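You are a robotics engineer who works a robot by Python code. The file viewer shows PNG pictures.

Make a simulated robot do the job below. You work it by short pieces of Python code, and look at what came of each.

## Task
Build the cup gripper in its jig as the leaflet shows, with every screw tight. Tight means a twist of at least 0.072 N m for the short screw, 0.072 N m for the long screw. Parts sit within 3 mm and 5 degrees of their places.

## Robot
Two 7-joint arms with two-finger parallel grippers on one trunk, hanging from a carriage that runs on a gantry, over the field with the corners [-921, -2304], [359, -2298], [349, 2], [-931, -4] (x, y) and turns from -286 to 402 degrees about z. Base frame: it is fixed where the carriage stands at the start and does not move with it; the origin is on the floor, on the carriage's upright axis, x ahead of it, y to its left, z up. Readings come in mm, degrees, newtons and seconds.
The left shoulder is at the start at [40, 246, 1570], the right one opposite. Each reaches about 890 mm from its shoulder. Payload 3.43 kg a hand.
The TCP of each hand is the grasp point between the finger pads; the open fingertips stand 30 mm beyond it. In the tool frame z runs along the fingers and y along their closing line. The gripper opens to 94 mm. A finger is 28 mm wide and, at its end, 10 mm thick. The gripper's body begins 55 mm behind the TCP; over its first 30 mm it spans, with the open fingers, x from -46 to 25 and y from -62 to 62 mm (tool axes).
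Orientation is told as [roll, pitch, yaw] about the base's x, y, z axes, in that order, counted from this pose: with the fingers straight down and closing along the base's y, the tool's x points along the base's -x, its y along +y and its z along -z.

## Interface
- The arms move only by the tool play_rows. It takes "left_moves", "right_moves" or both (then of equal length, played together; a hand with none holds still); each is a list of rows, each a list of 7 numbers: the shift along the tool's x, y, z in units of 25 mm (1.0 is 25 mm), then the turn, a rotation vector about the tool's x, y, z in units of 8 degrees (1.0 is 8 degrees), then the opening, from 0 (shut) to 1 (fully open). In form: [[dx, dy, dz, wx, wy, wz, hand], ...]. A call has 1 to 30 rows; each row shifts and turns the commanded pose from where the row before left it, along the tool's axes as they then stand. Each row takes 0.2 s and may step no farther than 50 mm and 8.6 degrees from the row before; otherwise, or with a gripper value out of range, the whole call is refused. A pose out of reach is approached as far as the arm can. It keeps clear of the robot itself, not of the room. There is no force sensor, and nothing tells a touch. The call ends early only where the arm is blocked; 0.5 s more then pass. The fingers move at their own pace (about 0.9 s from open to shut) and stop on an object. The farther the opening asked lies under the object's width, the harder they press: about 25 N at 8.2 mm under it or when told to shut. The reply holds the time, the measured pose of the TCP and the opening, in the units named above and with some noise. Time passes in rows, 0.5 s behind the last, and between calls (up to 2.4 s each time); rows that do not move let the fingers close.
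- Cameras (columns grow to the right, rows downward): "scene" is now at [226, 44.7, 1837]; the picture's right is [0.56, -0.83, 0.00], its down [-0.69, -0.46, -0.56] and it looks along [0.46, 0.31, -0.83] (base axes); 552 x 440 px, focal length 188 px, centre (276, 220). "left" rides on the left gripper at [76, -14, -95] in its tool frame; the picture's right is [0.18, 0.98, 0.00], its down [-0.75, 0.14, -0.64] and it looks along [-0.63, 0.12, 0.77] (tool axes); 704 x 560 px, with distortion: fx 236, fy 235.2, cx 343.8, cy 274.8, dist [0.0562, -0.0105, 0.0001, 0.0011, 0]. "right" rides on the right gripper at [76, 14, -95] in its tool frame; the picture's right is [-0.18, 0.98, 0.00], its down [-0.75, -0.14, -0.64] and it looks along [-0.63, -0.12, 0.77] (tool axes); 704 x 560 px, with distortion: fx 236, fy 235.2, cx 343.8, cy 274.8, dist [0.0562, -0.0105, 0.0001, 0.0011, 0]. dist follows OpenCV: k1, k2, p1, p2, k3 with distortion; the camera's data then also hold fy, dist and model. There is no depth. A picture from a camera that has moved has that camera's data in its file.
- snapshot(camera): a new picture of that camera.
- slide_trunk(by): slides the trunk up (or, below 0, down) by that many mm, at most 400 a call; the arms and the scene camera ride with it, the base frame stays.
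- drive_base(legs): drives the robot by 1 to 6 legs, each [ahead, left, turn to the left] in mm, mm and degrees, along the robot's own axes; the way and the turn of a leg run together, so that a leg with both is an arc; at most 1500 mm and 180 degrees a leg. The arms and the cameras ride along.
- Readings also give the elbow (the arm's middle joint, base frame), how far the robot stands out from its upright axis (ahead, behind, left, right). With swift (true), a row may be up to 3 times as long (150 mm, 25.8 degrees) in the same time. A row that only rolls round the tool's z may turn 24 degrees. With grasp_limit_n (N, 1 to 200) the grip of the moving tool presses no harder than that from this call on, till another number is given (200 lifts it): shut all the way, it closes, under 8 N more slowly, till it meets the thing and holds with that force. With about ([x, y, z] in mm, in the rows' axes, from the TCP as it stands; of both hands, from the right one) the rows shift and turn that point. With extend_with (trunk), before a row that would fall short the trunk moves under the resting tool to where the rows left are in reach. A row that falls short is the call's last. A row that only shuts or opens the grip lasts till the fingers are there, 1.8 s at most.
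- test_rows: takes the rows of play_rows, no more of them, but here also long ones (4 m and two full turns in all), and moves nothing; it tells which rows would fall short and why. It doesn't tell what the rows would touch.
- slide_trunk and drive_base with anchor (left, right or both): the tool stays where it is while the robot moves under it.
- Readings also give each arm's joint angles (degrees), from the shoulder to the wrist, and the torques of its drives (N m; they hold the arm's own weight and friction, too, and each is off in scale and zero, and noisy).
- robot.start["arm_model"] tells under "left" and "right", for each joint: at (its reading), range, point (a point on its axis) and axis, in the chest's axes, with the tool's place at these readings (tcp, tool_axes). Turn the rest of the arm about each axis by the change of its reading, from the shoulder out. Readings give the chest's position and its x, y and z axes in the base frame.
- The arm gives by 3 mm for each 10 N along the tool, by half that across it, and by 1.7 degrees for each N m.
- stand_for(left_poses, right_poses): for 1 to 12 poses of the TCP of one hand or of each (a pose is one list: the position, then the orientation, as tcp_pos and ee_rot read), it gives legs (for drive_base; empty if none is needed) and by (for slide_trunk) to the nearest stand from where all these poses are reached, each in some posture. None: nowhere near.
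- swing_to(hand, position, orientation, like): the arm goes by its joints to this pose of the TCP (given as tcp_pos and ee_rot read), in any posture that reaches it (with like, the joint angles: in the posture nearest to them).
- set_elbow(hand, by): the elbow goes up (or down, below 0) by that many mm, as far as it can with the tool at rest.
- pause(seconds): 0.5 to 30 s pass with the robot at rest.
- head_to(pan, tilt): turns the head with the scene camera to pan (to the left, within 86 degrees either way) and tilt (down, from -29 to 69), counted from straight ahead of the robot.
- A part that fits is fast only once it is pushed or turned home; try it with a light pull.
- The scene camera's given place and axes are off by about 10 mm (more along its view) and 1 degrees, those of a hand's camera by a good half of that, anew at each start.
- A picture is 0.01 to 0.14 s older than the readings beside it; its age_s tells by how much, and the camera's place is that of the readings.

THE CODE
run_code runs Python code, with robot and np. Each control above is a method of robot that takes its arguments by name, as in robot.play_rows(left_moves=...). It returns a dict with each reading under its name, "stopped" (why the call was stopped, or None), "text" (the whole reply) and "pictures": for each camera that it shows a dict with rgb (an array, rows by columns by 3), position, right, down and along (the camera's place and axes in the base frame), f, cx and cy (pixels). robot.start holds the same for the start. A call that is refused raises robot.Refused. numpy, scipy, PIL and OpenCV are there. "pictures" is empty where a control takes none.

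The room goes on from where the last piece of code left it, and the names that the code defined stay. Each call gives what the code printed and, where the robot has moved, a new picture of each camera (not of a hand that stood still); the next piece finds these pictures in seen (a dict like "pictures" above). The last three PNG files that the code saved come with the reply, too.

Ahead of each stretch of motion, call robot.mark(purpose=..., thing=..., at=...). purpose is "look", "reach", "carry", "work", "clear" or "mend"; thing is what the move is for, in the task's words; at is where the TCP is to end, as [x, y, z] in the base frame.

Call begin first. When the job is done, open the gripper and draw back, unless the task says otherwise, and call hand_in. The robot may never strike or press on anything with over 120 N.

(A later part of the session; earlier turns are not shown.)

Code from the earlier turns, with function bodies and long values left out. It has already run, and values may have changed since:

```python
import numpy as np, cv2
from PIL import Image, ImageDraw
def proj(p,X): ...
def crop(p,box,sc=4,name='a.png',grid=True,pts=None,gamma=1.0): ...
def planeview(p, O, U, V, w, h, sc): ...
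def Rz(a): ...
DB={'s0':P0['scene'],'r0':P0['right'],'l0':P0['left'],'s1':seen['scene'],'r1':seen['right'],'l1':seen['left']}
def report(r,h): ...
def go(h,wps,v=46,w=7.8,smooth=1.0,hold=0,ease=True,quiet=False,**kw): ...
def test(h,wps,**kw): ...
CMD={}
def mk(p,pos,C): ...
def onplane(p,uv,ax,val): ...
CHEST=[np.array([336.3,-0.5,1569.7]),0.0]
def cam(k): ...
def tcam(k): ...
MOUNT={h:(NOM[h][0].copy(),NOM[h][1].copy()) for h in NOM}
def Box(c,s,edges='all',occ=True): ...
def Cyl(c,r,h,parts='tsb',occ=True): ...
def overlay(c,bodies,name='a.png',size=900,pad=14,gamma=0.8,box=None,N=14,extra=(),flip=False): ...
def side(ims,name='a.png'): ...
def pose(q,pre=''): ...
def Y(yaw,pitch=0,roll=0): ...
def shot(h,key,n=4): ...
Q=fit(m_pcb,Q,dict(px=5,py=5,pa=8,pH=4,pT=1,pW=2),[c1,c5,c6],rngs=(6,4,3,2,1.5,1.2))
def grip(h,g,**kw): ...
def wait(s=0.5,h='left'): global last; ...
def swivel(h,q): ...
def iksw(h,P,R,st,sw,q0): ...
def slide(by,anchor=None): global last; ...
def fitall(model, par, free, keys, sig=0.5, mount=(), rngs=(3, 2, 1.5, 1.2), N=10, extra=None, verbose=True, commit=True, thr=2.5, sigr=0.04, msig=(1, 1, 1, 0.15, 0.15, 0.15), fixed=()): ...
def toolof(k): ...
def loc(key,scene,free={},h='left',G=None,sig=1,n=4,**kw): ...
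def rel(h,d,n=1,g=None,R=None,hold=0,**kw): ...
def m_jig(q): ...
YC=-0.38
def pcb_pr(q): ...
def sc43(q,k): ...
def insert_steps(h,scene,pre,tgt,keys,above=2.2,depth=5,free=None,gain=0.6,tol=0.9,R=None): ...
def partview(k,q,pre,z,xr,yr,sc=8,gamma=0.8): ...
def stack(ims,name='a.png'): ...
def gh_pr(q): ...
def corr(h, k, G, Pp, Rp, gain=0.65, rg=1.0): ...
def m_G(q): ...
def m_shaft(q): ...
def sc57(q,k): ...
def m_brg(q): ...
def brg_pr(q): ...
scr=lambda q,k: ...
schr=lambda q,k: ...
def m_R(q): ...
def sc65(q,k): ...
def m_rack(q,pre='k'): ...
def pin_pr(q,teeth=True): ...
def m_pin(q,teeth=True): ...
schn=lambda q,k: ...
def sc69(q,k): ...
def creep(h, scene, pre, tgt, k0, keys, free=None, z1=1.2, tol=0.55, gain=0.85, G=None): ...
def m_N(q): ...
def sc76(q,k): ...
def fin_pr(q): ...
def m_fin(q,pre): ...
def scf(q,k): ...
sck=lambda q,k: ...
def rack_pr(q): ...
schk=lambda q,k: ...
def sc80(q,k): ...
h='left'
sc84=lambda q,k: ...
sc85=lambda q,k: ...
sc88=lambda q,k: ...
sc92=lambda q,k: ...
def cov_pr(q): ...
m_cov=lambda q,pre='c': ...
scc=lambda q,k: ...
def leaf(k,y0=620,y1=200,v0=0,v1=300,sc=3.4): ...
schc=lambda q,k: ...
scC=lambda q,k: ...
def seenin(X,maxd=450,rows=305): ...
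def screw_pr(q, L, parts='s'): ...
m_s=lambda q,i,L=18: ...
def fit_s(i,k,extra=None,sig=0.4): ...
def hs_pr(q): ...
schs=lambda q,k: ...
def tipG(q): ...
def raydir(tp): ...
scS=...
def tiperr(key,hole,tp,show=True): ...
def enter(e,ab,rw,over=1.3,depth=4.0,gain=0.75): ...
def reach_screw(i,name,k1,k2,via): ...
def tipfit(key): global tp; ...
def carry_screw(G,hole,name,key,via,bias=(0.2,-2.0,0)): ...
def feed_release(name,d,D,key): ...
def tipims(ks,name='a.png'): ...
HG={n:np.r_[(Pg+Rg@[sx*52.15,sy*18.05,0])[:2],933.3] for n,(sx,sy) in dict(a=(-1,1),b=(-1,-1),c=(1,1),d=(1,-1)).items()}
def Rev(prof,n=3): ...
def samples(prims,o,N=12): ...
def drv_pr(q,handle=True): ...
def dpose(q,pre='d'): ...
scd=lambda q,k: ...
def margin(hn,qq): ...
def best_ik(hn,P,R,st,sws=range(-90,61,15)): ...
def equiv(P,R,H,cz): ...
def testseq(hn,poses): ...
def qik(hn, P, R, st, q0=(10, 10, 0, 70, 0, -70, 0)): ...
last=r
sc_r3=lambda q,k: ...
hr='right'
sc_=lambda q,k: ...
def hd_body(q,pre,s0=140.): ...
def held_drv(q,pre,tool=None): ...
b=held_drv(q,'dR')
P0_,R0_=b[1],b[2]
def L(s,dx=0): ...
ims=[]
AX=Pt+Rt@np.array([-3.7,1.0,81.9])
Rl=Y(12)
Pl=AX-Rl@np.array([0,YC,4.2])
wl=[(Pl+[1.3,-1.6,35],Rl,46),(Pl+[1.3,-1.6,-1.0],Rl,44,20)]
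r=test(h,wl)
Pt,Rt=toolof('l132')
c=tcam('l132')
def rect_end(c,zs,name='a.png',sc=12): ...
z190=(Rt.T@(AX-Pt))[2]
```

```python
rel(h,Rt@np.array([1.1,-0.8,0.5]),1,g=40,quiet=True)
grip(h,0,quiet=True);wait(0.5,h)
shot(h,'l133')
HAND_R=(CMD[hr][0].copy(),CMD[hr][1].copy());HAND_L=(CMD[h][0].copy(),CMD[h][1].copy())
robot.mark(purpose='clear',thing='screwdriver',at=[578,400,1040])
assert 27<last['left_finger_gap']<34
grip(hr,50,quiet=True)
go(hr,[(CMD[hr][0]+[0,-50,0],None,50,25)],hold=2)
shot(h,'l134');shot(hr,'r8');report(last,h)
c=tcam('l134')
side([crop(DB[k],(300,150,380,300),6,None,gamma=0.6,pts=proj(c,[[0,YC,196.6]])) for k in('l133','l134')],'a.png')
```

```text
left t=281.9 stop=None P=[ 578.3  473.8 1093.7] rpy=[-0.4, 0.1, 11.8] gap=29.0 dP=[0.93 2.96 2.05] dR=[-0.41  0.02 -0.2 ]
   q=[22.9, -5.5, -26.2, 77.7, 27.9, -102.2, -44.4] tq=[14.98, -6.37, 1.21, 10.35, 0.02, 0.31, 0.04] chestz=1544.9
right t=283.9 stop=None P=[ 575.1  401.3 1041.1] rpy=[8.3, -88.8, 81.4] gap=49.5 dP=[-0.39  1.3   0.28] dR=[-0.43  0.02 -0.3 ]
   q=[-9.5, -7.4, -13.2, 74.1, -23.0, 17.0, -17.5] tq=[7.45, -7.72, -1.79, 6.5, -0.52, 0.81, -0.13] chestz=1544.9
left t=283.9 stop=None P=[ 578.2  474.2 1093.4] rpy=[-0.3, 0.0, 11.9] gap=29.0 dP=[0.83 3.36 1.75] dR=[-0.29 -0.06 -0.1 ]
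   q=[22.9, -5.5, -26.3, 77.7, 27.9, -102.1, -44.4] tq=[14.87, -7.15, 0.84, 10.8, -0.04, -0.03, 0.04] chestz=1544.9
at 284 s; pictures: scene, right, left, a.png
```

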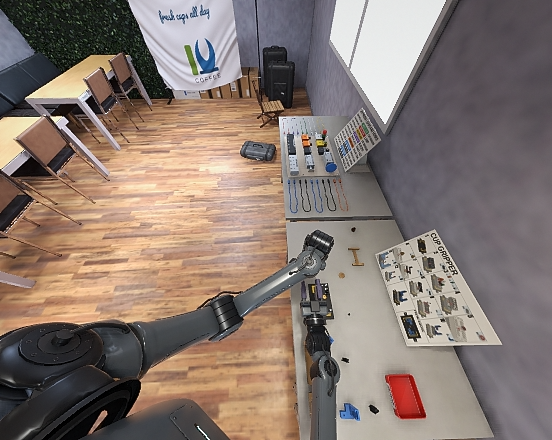

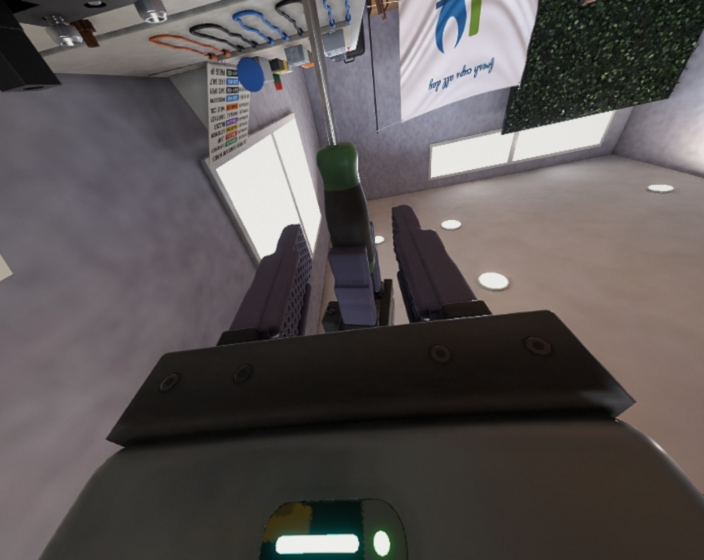

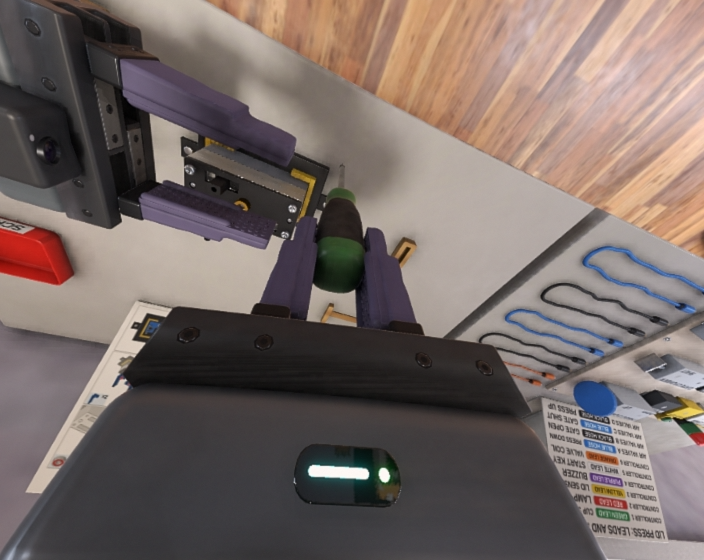

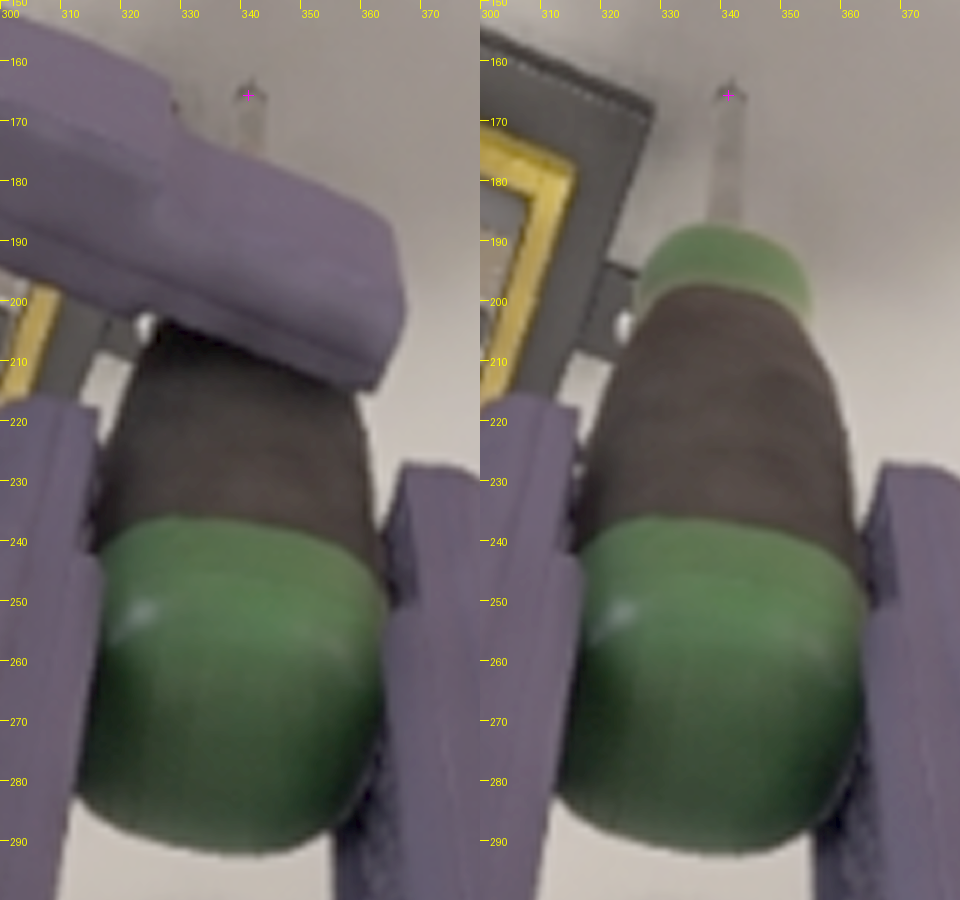

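```python
slide(60)
TIP=np.array([0.4,-0.1,196.6])
Rv=Y(102,-55);Pv=np.array([772,345,992.])
wr=[(CMD[hr][0]+[15,-90,0],Y(92,-75),50),([700,300,1060],Y(98,-60),40),(Pv,Rv,30)]
test(hr,wr)
fc=mk(DB['r8'],Pv+Rv@MOUNT[hr][0],Rv@MOUNT[hr][1]);print(fc['position'],proj(fc,[HG[n]+[0,0,4] for n in 'abcd']))
Pc0=np.r_[HG['c'][:2],948+196.6]
for y0 in(150,180,210):
    ps=[(CMD[h][0]+[0,0,12],Y(20)),([640,400,1165],Y(y0/3+12)),(Pc0+[0,0,15],Y(y0*2/3)),(Pc0,Y(y0))]+[(Pc0+[0,0,-12],Y(y0-45*i)) for i in range(1,8)]
    print(y0,testseq(h,[(np.array(p,float),r_) for p,r_ in ps]))
```

```text
left t=285.2 stop=None P=[ 577.3  473.8 1153.1] rpy=[-0.3, 0.0, 11.9] gap=29.0 dP=[-0.07  2.96  1.45] dR=[-0.29 -0.06 -0.1 ]
   q=[23.0, -5.4, -26.4, 77.8, 28.4, -102.3, -44.8] tq=[15.35, -6.89, 0.78, 10.98, 0.03, -0.15, 0.05] chestz=1603.2
right t=285.2 stop=None P=[ 575.6  401.  1100. ] rpy=[8.2, -88.7, 81.3] gap=49.5 dP=[ 0.11  1.   -0.82] dR=[-0.52  0.04 -0.5 ]
   q=[-9.7, -7.6, -12.9, 74.3, -23.3, 16.8, -17.7] tq=[6.5, -7.75, -1.78, 6.78, -0.46, 0.68, -0.07] chestz=1603.2
[-757.0, 24.0] [337.1, 0.1, 1603.2] []
8 rows: every row is in reach
[785.99 230.38 985.79] [[447.85 184.76]
 [487.7  179.01]
 [582.45 104.52]
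 [661.29  94.34]]
150 left hand would fall short: row 2, 3, 4, 5, 6, 7, 8, 9, 10, 11 (row 2: the arm would meet the robot's body; short by 82.0 mm and 37.0 degrees; another posture of the arm reaches the last pose; with extend_with the robot looks for a place from which the rows are in reach)
180 left hand would fall short: row 2, 3, 4, 5, 6, 7, 8, 9, 10, 11 (row 2: the arm would meet the robot's body; short by 81.0 mm and 44.0 degrees; another posture of the arm reaches the last pose; with extend_with the robot looks for a place from which the rows are in reach)
210 left hand would fall short: row 2, 3, 4, 5, 6, 7, 8, 9, 10, 11 (row 2: the arm would meet the robot's body; short by 83.0 mm and 54.0 degrees; another posture of the arm reaches the last pose; with extend_with the robot looks for a place from which the rows are in reach)
at 285 s; pictures: scene, right, left
```

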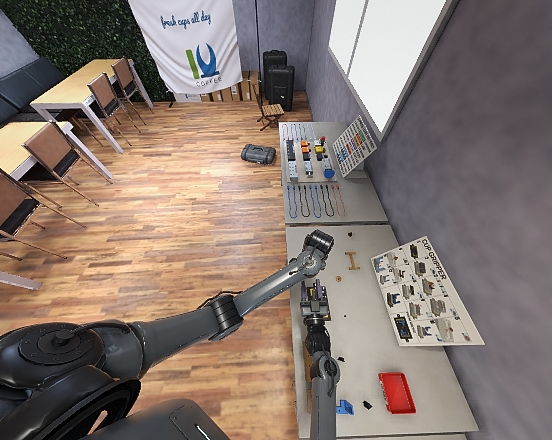

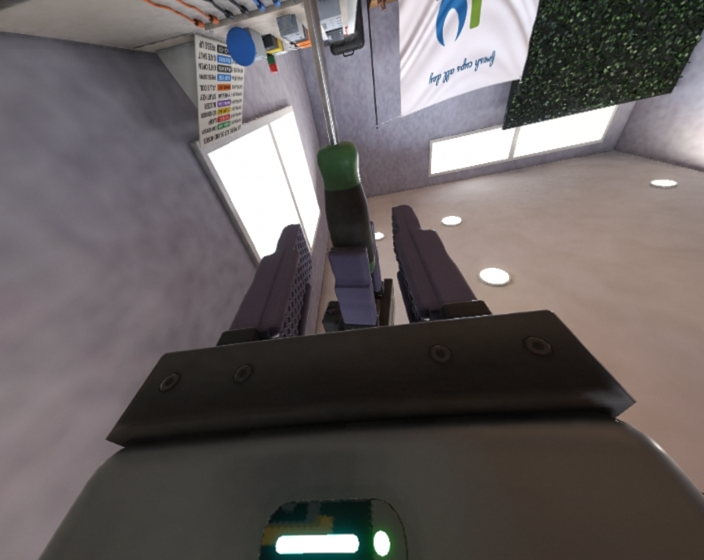

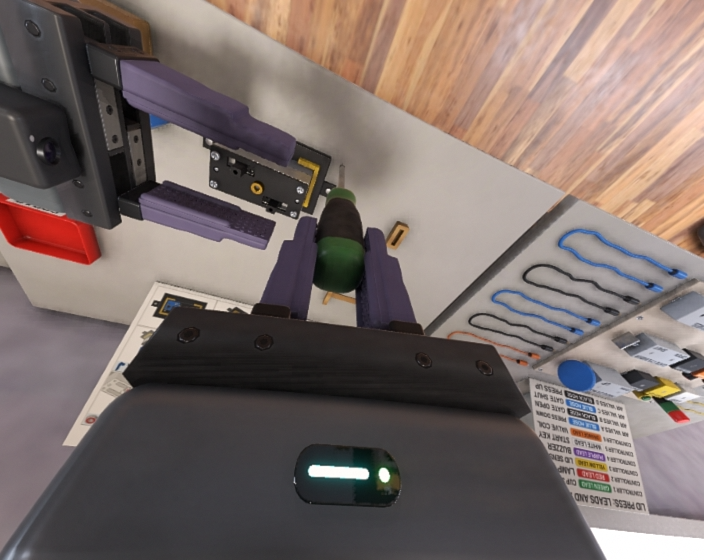

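```python
Rv=Y(103,-55);Pv=np.array([766,347,992.])
wr=[(CMD[hr][0]+[15,-80,0],Y(92,-77),50),([700,305,1060],Y(98,-60),40),(Pv,Rv,30)]
robot.mark(purpose='clear',thing='screwdriver',at=[float(x) for x in Pv])
go(hr,wr,hold=3)
shot(hr,'r9',8)
q=fitall(scS,Q,{},['r9'],sig=1.5,rngs=(5,4,3,2,1.5),sigr=0.2)
overlay(cam('r9'),scS(Q,'r9'),'a.png',size=1400,box=(420,30,704,250),gamma=0.7)
for y0 in(150,180,210):
    ps=[(CMD[h][0]+[0,0,12],Y(20)),([640,400,1165],Y(y0/3+12)),(Pc0+[0,0,15],Y(y0*2/3)),(Pc0,Y(y0))]+[(Pc0+[0,0,-12],Y(y0-45*i)) for i in range(1,8)]
    print(y0,testseq(h,[(np.array(p,float),r_) for p,r_ in ps]))
```

```text
right t=288.2 stop=None P=[764.6 345.  992.4] rpy=[0.2, -54.6, 102.5] gap=30.0 dP=[-1.4 -2.   0.4] dR=[-0.42  0.02 -0.34]
   q=[10.4, 12.5, -9.4, 56.3, -41.0, -7.4, -6.3] tq=[13.19, 3.74, 2.15, 6.11, -0.15, 0.63, -0.1] chestz=1603.7

   r9 [-1.92 -1.4   0.56 -0.94 -0.46 -0.22] n 421 med 0.48
150 left hand would fall short: row 2, 3, 4, 5, 6, 7, 8, 9, 10, 11 (row 2: the arm would meet the robot's body; short by 82.0 mm and 37.0 degrees; another posture of the arm reaches the last pose; with extend_with the robot looks for a place from which the rows are in reach)
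180 left hand would fall short: row 2, 3, 4, 5, 6, 7, 8, 9, 10, 11 (row 2: the arm would meet the robot's body; short by 81.0 mm and 44.0 degrees; another posture of the arm reaches the last pose; with extend_with the robot looks for a place from which the rows are in reach)
210 left hand would fall short: row 2, 3, 4, 5, 6, 7, 8, 9, 10, 11 (row 2: the arm would meet the robot's body; short by 83.0 mm and 54.0 degrees; another posture of the arm reaches the last pose; with extend_with the robot looks for a place from which the rows are in reach)
at 288 s; pictures: scene, right, a.png
```

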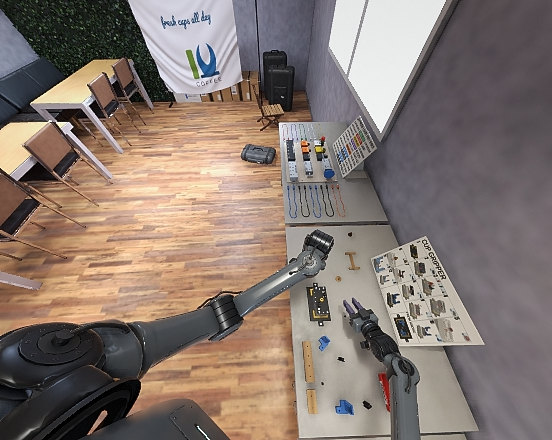

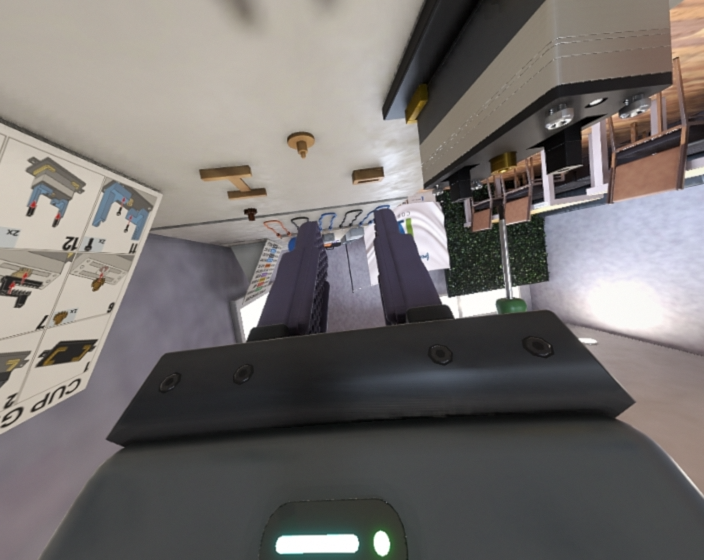

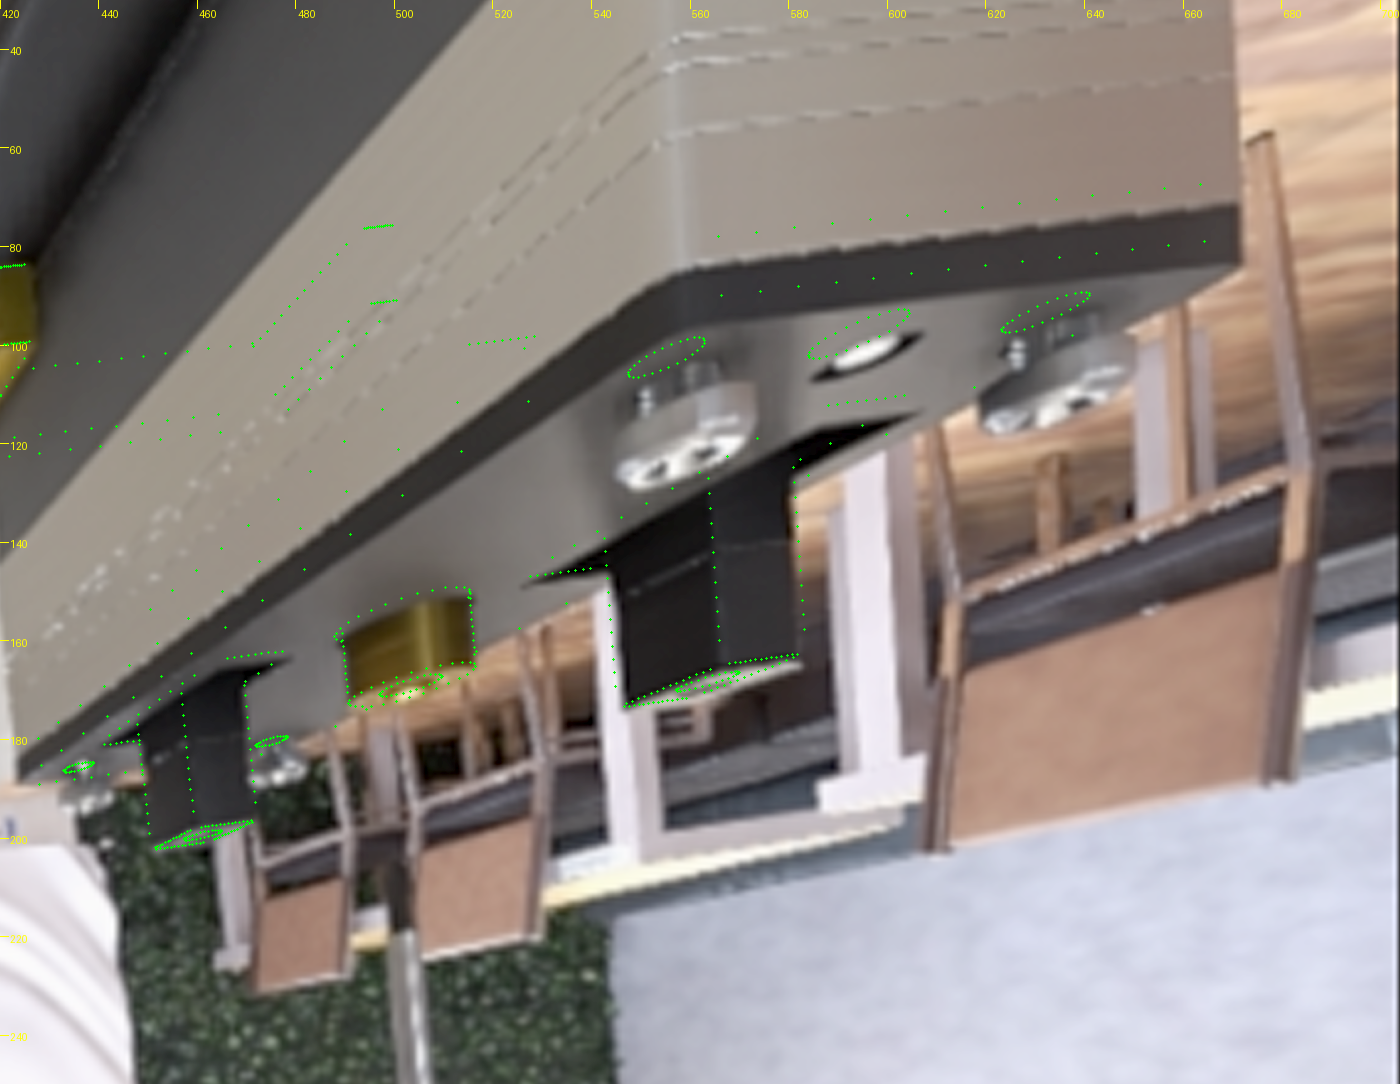

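```python
st=(336.6,0.1,1603.7,55.19)
qn=np.array(last['left_joint angles']);print(qn,swivel('left',qn),last['left_elbow'])
for nm in 'ca':
    P=np.r_[HG[nm][:2],937+196.6]
    for q0 in([20,-5,-25,80,0,-100,0],[20,10,-25,80,-60,-80,60],[20,10,-25,80,60,-100,-60]):
      for sw in(-20,-10,0,10,20,30,45,60):
        qq,e=iksw('left',P,Y(55),st,sw,np.array(q0,float))
        s_,E=swivel('left',qq)
        if e<0.5 and abs(s_-sw)<4: print(nm,sw,round(s_),qq.round(),E.round())
      print()
```

```text
[  23.    -5.4  -26.4   77.7   28.4 -102.2  -44.9] (np.float64(6.476750040899307), array([ 197.03,  200.43, -298.34])) [285.5, 276.9, 1304.0]
c -10 -7 [ 25. -18. -22.  63. -59. -97.  86.] [ 203.  129. -275.]
c 0 0 [ 20. -15. -36.  73.   0. -97.  38.] [ 174.  141. -295.]
c 10 7 [ 25. -19. -46.  63.  58. -97. -10.] [ 192.  116. -275.]

c -10 -7 [ 25. -18. -22.  63. -59. -97.  86.] [ 203.  129. -275.]
c 0 0 [ 34. -18. -24.  52. -82. -90. 111.] [ 242.  131. -249.]

c -10 -7 [ 25. -18. -22.  63. -59. -97.  86.] [ 203.  129. -275.]
c 0 0 [ 20. -15. -36.  73.   0. -97.  38.] [ 174.  141. -295.]
c 10 7 [ 25. -19. -46.  63.  58. -97. -10.] [ 192.  116. -275.]

a 0 0 [ 29. -15. -24.  61.   0. -93.  27.] [ 224.  148. -269.]

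a 0 0 [ 36. -13. -18.  52. -47. -90.  69.] [ 255.  158. -249.]
a 10 10 [ 44. -11. -24.  42. -67. -80.  92.] [ 290.  167. -217.]
a 20 20 [ 49. -10. -33.  37. -73. -71. 101.] [ 306.  170. -197.]
a 30 30 [ 53.  -9. -42.  34. -75. -62. 107.] [ 318.  171. -181.]
a 45 45 [ 58.  -8. -56.  33. -77. -48. 115.] [ 330.  171. -161.]
a 60 60 [ 62.  -8. -70.  33. -77. -34. 122.] [ 338.  169. -144.]

a 0 0 [ 29. -15. -24.  61.   0. -93.  27.] [ 224.  148. -269.]
at 288 s; pictures: none, as the robot has not moved
```

```python
P0=CMD[h][0]
def tl(ps): return testseq(h,[(np.array(p,float),Y(y)) for p,y in ps])
print('roll',tl([(P0,12+20*i) for i in range(1,11)]))
print('roll-',tl([(P0,12-20*i) for i in range(1,9)]))
for nm in 'abcd':
    T=np.r_[HG[nm][:2],1145]
    print(nm,tl([(P0+(T-P0)*f,12) for f in np.linspace(0.1,1,10)]))
```

```text
roll left hand would fall short: row 2, 3, 4, 5, 6, 7, 8, 9, 10 (row 2: the arm would meet the robot's body; short by 0.0 mm and 16.0 degrees; another posture of the arm reaches the last pose; with extend_with the robot looks for a place from which the rows are in reach)
roll- every row is in reach
a left hand would fall short: row 9 (row 9: the arm would meet the robot's body; short by 6.0 mm and 0.0 degrees; another posture of the arm reaches the last pose; with extend_with the robot looks for a place from which the rows are in reach)
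b every row is in reach
c left hand would fall short: row 7, 8, 9, 10 (row 7: the arm would meet the robot's body; short by 8.0 mm and 0.0 degrees; another posture of the arm reaches the last pose; with extend_with the robot looks for a place from which the rows are in reach)
d every row is in reach
at 288 s; pictures: scene
```

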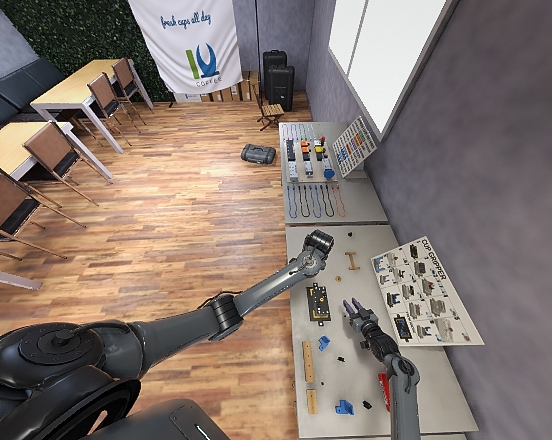

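```python
import re
def short(t): return 'ok' if 'every row' in t else re.sub(r'left hand would fall short: |right hand would fall short: |; another.*|; with extend.*','',t)
for nm in 'acdb':
  for dz in(0,-24,-50):
    T=np.r_[HG[nm][:2],1133+dz]
    ps=[(P0+(T-P0)*f,12-30*f) for f in(0.5,1)]+[(T,-18+20*i) for i in range(1,12)]
    qq,e=iksw('left',T,Y(55),st,0,np.array([20,-5,-25,80,0,-100,0.]))
    print(nm,dz,round(qq[5]),short(tl(ps)))
```

```text
a 0 -93 ok
a -24 -89 ok
a -50 -84 ok
c 0 -97 row 2, 3, 4, 5, 6, 7, 8, 9, 10, 11, 12, 13 (row 2: the arm would meet the robot's body; short by 71.0 mm and 13.0 degrees
c -24 -93 row 2, 3, 4, 5, 6, 7, 8, 9, 10, 11, 12, 13 (row 2: the arm would meet the robot's body; short by 82.0 mm and 15.0 degrees
c -50 -89 row 1, 2, 3, 4, 5, 6, 7, 8, 9, 10, 11, 12, 13 (row 1: the arm would meet the robot's body; short by 6.0 mm and 1.0 degrees
d 0 -100 row 2, 3, 4, 5, 6, 7, 8, 9, 10, 11, 12, 13 (row 2: the arm would meet the robot's body; short by 24.0 mm and 5.0 degrees
d -24 -96 row 2, 3, 4, 5, 6, 7, 8, 9, 10, 11, 12, 13 (row 2: the arm would meet the robot's body; short by 42.0 mm and 8.0 degrees
d -50 -92 row 2, 3, 4, 5, 6, 7, 8, 9, 10, 11, 12, 13 (row 2: the arm would meet the robot's body; short by 61.0 mm and 12.0 degrees
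b 0 -97 ok
b -24 -93 ok
b -50 -88 ok
at 288 s; pictures: scene
```

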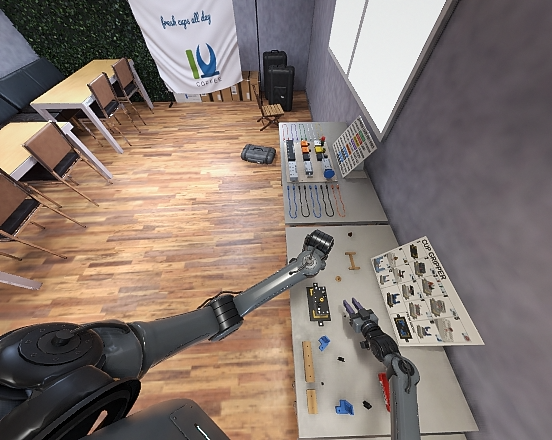

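```python
for nm in 'cd':
  for ye in(-60,-110):
    T=np.r_[HG[nm][:2],1133]
    ps=[(P0+[0,0,5],ye/2),(P0+(T-P0)*.5+[0,0,10],ye),(T,ye)]+[(T,ye+30*i) for i in range(1,11)]
    print(nm,ye,short(tl(ps)))
def tle(ps,H,cz=1603.7): return testseq(h,[equiv(p,Y(y),H,cz) for p,y in ps])
for H_ in(48,42,35):
  for nm,z in(('c',1133),('d',1133)):
    T=np.r_[HG[nm][:2],z]
    ps=[(T+[0,0,25],12)]+[(T,12+35*i) for i in range(1,6)]+[(T,187-45*i) for i in range(1,8)]
    print(H_,nm,short(tle(ps,H_)))
  qq,e=qik('right',Pv,Rv,(336.6,0.1,1603.7,H_),last['right_joint angles']);print('  right',qq.round(),e)
```

```text
c -60 row 3, 4, 5, 6, 7, 8, 9, 10, 11, 12, 13 (row 3: the arm would meet the robot's body; short by 63.0 mm and 0.0 degrees
c -110 row 3, 4, 5, 6, 7, 8, 9, 10, 11, 12, 13 (row 3: the arm would meet the robot's body; short by 63.0 mm and 0.0 degrees
d -60 row 3, 4, 5, 6, 7, 8, 9, 10, 11, 12, 13 (row 3: the arm would meet the robot's body; short by 10.0 mm and 0.0 degrees
d -110 row 3, 4, 5, 6, 7, 8, 9, 10, 11, 12, 13 (row 3: the arm would meet the robot's body; short by 19.0 mm and 0.0 degrees
48 c row 1, 2, 3, 4, 5, 6, 7, 8, 9, 10, 13 (row 1: the arm would meet the robot's body; short by 25.0 mm and 2.0 degrees
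48 d row 1, 2, 3, 4, 5, 6, 7, 8, 9, 10 (row 1: the arm would meet the robot's body; short by 48.0 mm and 3.0 degrees
  right [ 23.  17. -41.  50. -30.   5.  11.] 4.3236953288519216e-12
42 c row 1, 2, 3, 4, 5, 6, 7, 8, 9, 10 (row 1: the arm would meet the robot's body; short by 43.0 mm and 8.0 degrees
42 d row 1, 2, 3, 4, 5, 6, 7, 8, 9, 10 (row 1: the arm would meet the robot's body; short by 55.0 mm and 9.0 degrees
  right [ 34.  14. -65.  43. -22.  14.  25.] 0.06012857808354585
35 c row 1, 2, 3, 4, 5, 6, 7, 8, 9, 10, 11 (row 1: the arm would meet the robot's body; short by 44.0 mm and 14.0 degrees
35 d row 1, 2, 3, 4, 5, 6, 7, 8, 9, 10, 11 (row 1: the arm would meet the robot's body; short by 70.0 mm and 14.0 degrees
  right [  45.    4. -101.   32.   -2.   24.   54.] 0.08424672293908388
at 288 s; pictures: scene
```

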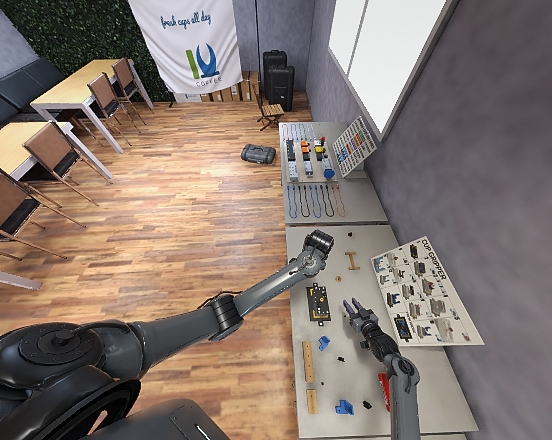

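```python
def tle2(ps,H,cz):
    # first row: the pose after riding with the trunk and base (unchanged in the chest frame)
    return testseq(h,[equiv(p,Y(y),H,cz) for p,y in ps])
for H_ in(46,42):
  for nm,z in(('c',1138),('d',1138),('a',1138),('b',1138),('A',1158),('B',1158)):
    xy={'A':[632.4,358.3],'B':[662.9,405.5]}.get(nm) or HG[nm][:2]
    T=np.r_[xy,z]
    ps=[(T+[0,0,10],-10),(T,-10)]+[(T,-10+40*i) for i in range(1,6)]+[(T,190-45*i) for i in range(1,8)]
    print(H_,nm,short(tle2(ps,H_,1626)))
  qq,e=qik('right',Pv,Rv,(336.6,0.1,1626,H_),last['right_joint angles']);print('  right',qq.round(),e)
```

```text
46 c ok
46 d ok
46 a ok
46 b ok
46 A row 3, 4, 5, 6, 7, 8, 9, 10, 11 (row 3: the arm would meet the robot's body; short by 0.0 mm and 22.0 degrees
46 B ok
  right [ 33.  16. -70.  41. -15.  17.  31.] 0.025482177850266595
42 c ok
42 d ok
42 a ok
42 b ok
42 A row 3, 4, 5, 6, 7, 8, 9, 10, 11 (row 3: the arm would meet the robot's body; short by 0.0 mm and 26.0 degrees
42 B ok
  right [ 40.  11. -91.  34.  -3.  22.  47.] 0.037662540896810315
at 288 s; pictures: scene
```

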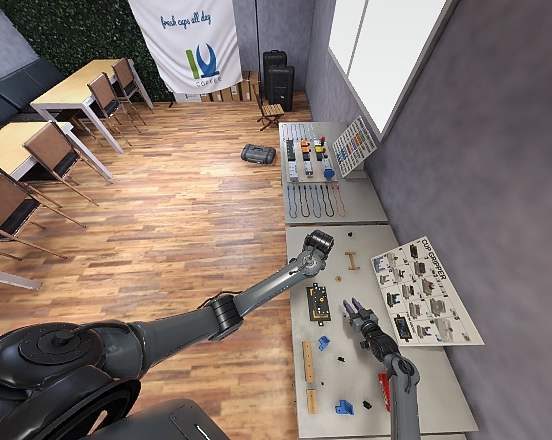

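```python
robot.mark(purpose='carry',thing='screwdriver',at=[650,430,1175])
slide(22,anchor='right')
def turn(by,anchor=None):
    global last
    H0=CHEST[1]
    r=robot.drive_base(legs=[[0,0,by]],**({'anchor':anchor} if anchor else {}));last=r
    H1=np.degrees(np.arctan2(r['chest axes'][0][1],r['chest axes'][0][0]));CHEST[1]=H1
    for hn in CMD:
        if anchor not in(hn,'both'):
            CMD[hn][0]=Rz(H1-H0)@(CMD[hn][0]-CHEST[0])+CHEST[0];CMD[hn][1]=Rz(H1-H0)@CMD[hn][1]
        report(r,hn)
    print('heading',H1,r['chest position'],r['stopped'])
turn(-9.2,anchor='right')
shot(hr,'r10',8);shot(h,'l135',8)
```

```text
left t=289.2 stop=None P=[ 577.3  473.3 1176. ] rpy=[-0.3, 0.0, 11.9] gap=29.0 dP=[-0.07  2.46  2.35] dR=[-0.29 -0.06 -0.1 ]
   q=[23.1, -5.3, -26.7, 77.8, 29.1, -102.4, -45.3] tq=[15.47, -6.85, 0.8, 11.08, 0.01, -0.14, 0.05] chestz=1625.1
right t=289.2 stop=None P=[764.3 345.4 991.9] rpy=[0.2, -54.6, 102.5] gap=30.0 dP=[-1.7 -1.6 -0.1] dR=[-0.42  0.02 -0.34]
   q=[13.2, 11.7, -10.8, 48.6, -40.0, -3.5, -9.3] tq=[13.68, 3.83, 2.25, 5.89, -0.24, 0.55, -0.06] chestz=1625.1
[-779.0, 2.0] [336.1, 0.7, 1625.1] []
left t=291.2 stop=None P=[ 649.6  430.7 1175. ] rpy=[-0.2, -0.1, 2.8] gap=29.0 dP=[0.44 4.09 1.35] dR=[-0.19 -0.11 -0.06]
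   q=[23.1, -5.3, -26.7, 77.8, 29.1, -102.4, -45.3] tq=[14.55, -8.16, 1.04, 10.86, -0.04, 0.01, 0.03] chestz=1625.1
right t=291.2 stop=None P=[763.4 346.4 991.1] rpy=[0.1, -54.7, 102.5] gap=30.0 dP=[-2.6 -0.6 -0.9] dR=[-0.31 -0.01 -0.42]
   q=[24.5, 5.4, -18.8, 33.0, -40.6, -0.7, -14.2] tq=[16.26, -0.58, 1.86, 5.61, -0.31, 0.55, -0.08] chestz=1625.1
heading 46.053410475424904 [336.2, 0.8, 1625.1] None
at 291 s; pictures: scene, left
```

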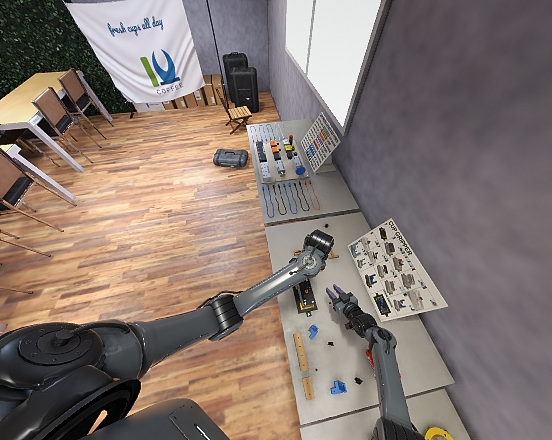

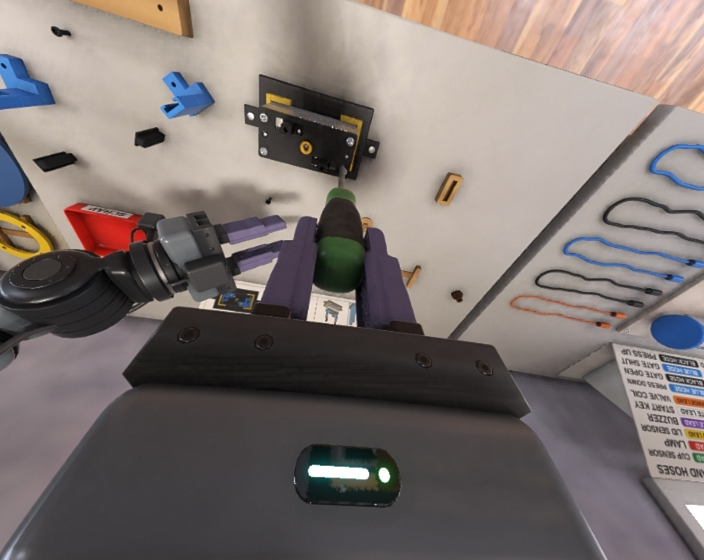

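```python
def asm(q,k=None):
    PG,RG=pose(q,'G');H=q['gH']
    body=[Box((0,0,(H-33.4)/2),(q['L'],q['W'],H+33.4),'none'),Box((0,0,H/2),(q['L'],q['W'],H),'b',False)]
    r=2.5
    for sx in(-1,1):
        for sy in(-1,1): body.append(Cyl((sx*(q['L']/2-r),sy*(q['W']/2-r),-20),r,H+20,'',False))
    return m_jig(q)+[(body,PG,RG)]+m_N(q)+m_rack(q,'K')+m_rack(q,'K2')+m_cov(q,'C')
DB['r10'].pop('tool',None)
a=overlay(cam('r10'),asm(Q),None,size=1400,box=(370,0,704,300),gamma=0.7);a.save('a.png')
q=fitall(asm,Q,{'Cz':1,'cT':.5,'Kz':1,'K2z':1,'Nz':1},['r10'],sig=1.5,rngs=(5,4,3,2,1.5),sigr=0.2)
overlay(cam('r10'),asm(q),'b.png',size=1400,box=(370,0,704,300),gamma=0.7)
```

```text
Cz=930.94(0.14) cT=2.13(0.08) Kz=918.95(0.18) K2z=918.47(0.17) Nz=918.45(0.17)
   r10 [-0.2  -2.04 -0.93 -0.19 -0.38  0.25] n 416 med 0.41
at 291 s; pictures: a.png, b.png
```

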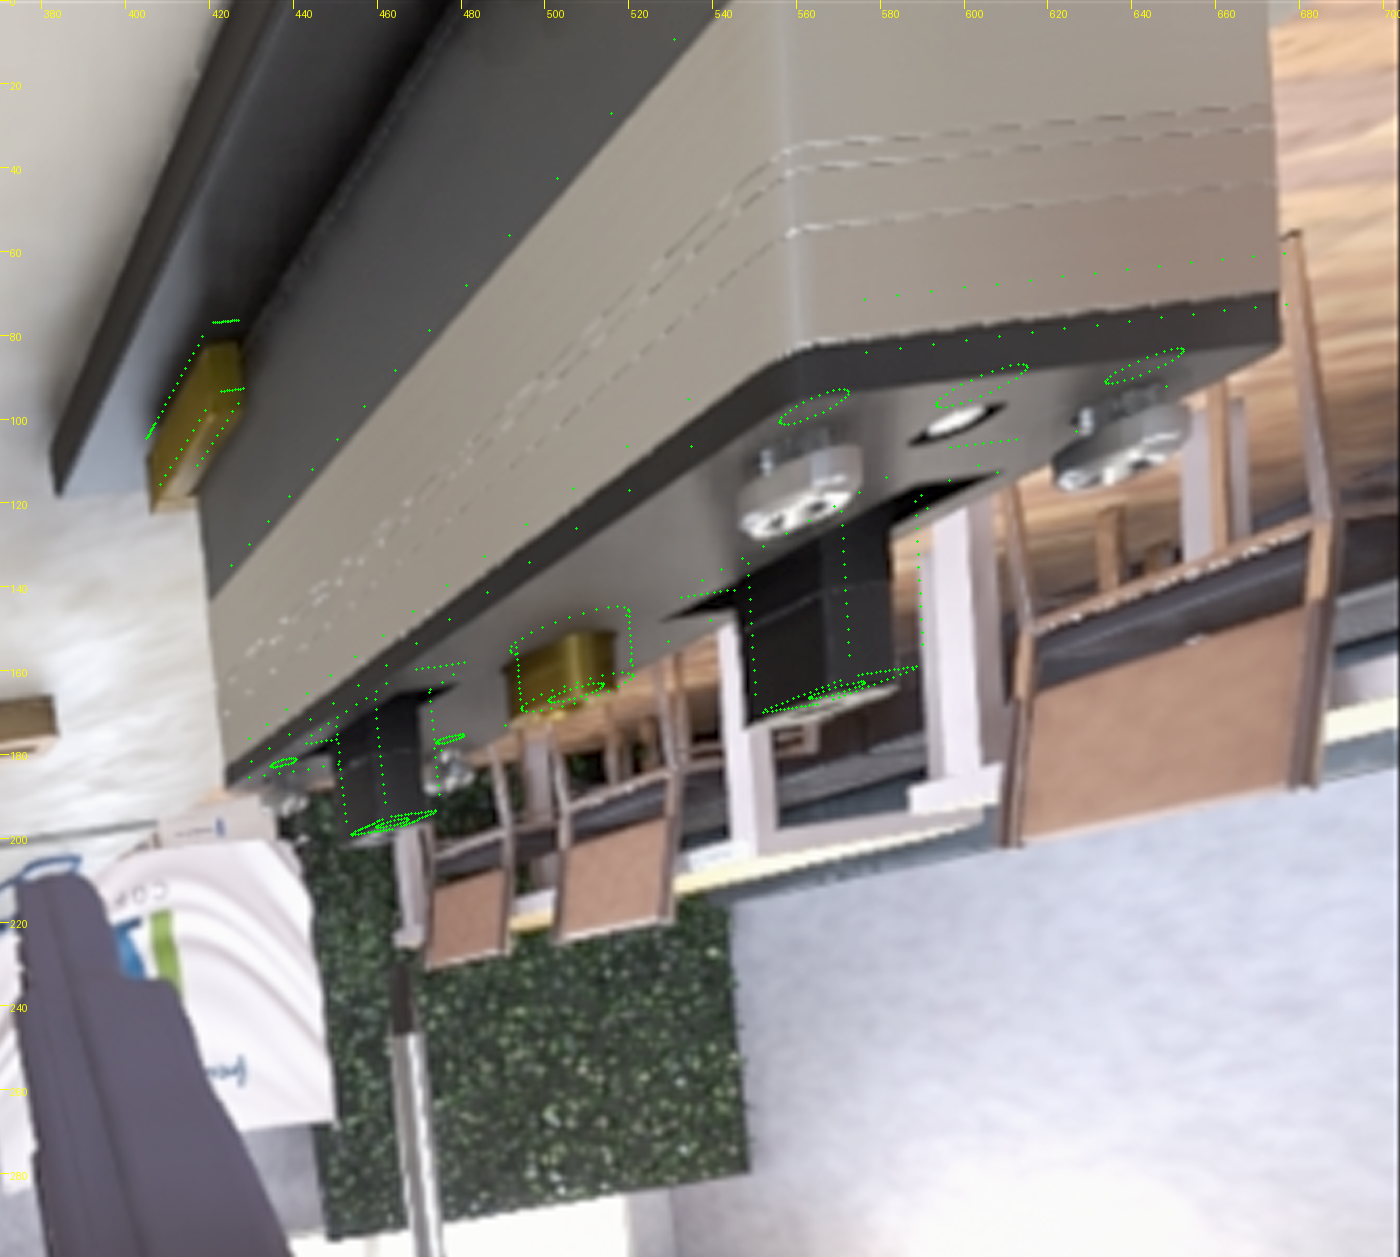

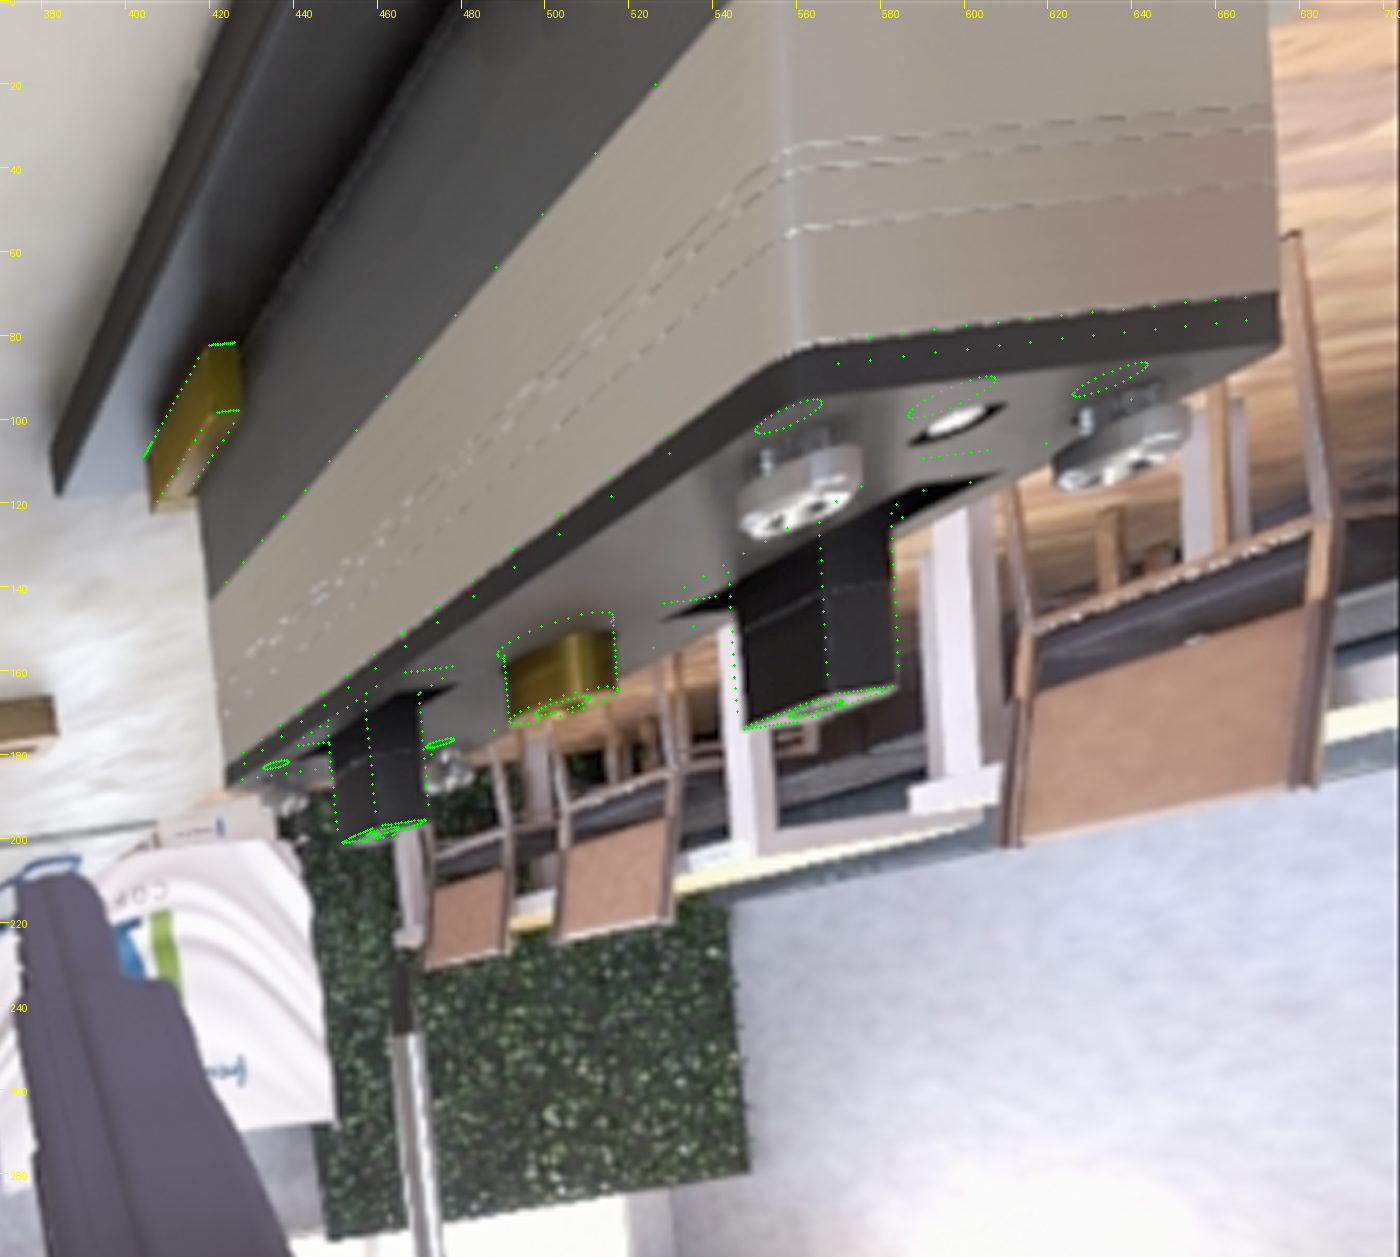

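```python
Q.update(Cz=933.6,cT=4.9)
for n in 'abcd': Q.update({f'h{n}_x':HG[n][0],f'h{n}_y':HG[n][1],f'h{n}_z':936.3})
def head_pr(q): return [Cyl((0,0,0),4.3,2.7,'tsb')]
heads=lambda q,ns='abcd':[(head_pr(q),*pose(q,f'h{n}_')) for n in ns]
asmh=lambda q,k=None:asm(q)+heads(q)
fr={'Cz':1,'cT':.5,'Kz':1,'K2z':1,'Nz':1};fr.update({f'h{n}_z':1.5 for n in 'abcd'});fr.update({f'h{n}_{a}':.3 for n in 'abcd' for a in 'xy'})
q=fitall(asmh,Q,fr,['r10'],sig=1.5,rngs=(2.5,2,1.5,1.2),sigr=0.2)
overlay(cam('r10'),asmh(q),'b.png',size=1400,box=(410,50,690,260),gamma=0.7)
q2=loc('l135',asmh,{},sig=1.5,sigr=0.1,n=8)
Pt,Rt=toolof('l135');T=Pt+Rt@TIP;print('tip by left',T,proj(cam('r10'),[T,T+[0,0,15]]))
crop(DB['r10'],(450,215,485,270),14,'a.png',gamma=0.6,pts=proj(cam('r10'),[T,T+[0,0,15]]))
```

```text
Cz=933.40(0.13) cT=4.75(0.07) Kz=918.95(0.16) K2z=918.56(0.15) Nz=918.79(0.15) ha_z=936.68(0.19) hb_z=936.84(0.18) hc_z=936.41(0.18) hd_z=936.28(0.18) ha_x=665.34(0.18) ha_y=433.94(0.27) hb_x=629.10(0.21) hb_y=433.74(0.25) hc_x=665.66(0.23) hc_y=329.59(0.20) hd_x=629.50(0.25) hd_y=329.55(0.17)
   r10 [-0.06 -2.42 -1.75 -0.04 -0.1   0.05] n 596 med 0.27

   l135 [ 0.6  -1.01 -0.43  0.06  0.06 -0.08] n 634 med 0.28
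tool [ 648.7   429.33 1175.1 ] cmd-tool [ 0.46 -2.72 -1.45] rot [ 0.19 -0.09  0.21]
tip by left [648.   428.55 978.5 ] [[464.74 232.92]
 [466.56 249.87]]
at 291 s; pictures: b.png, a.png
```

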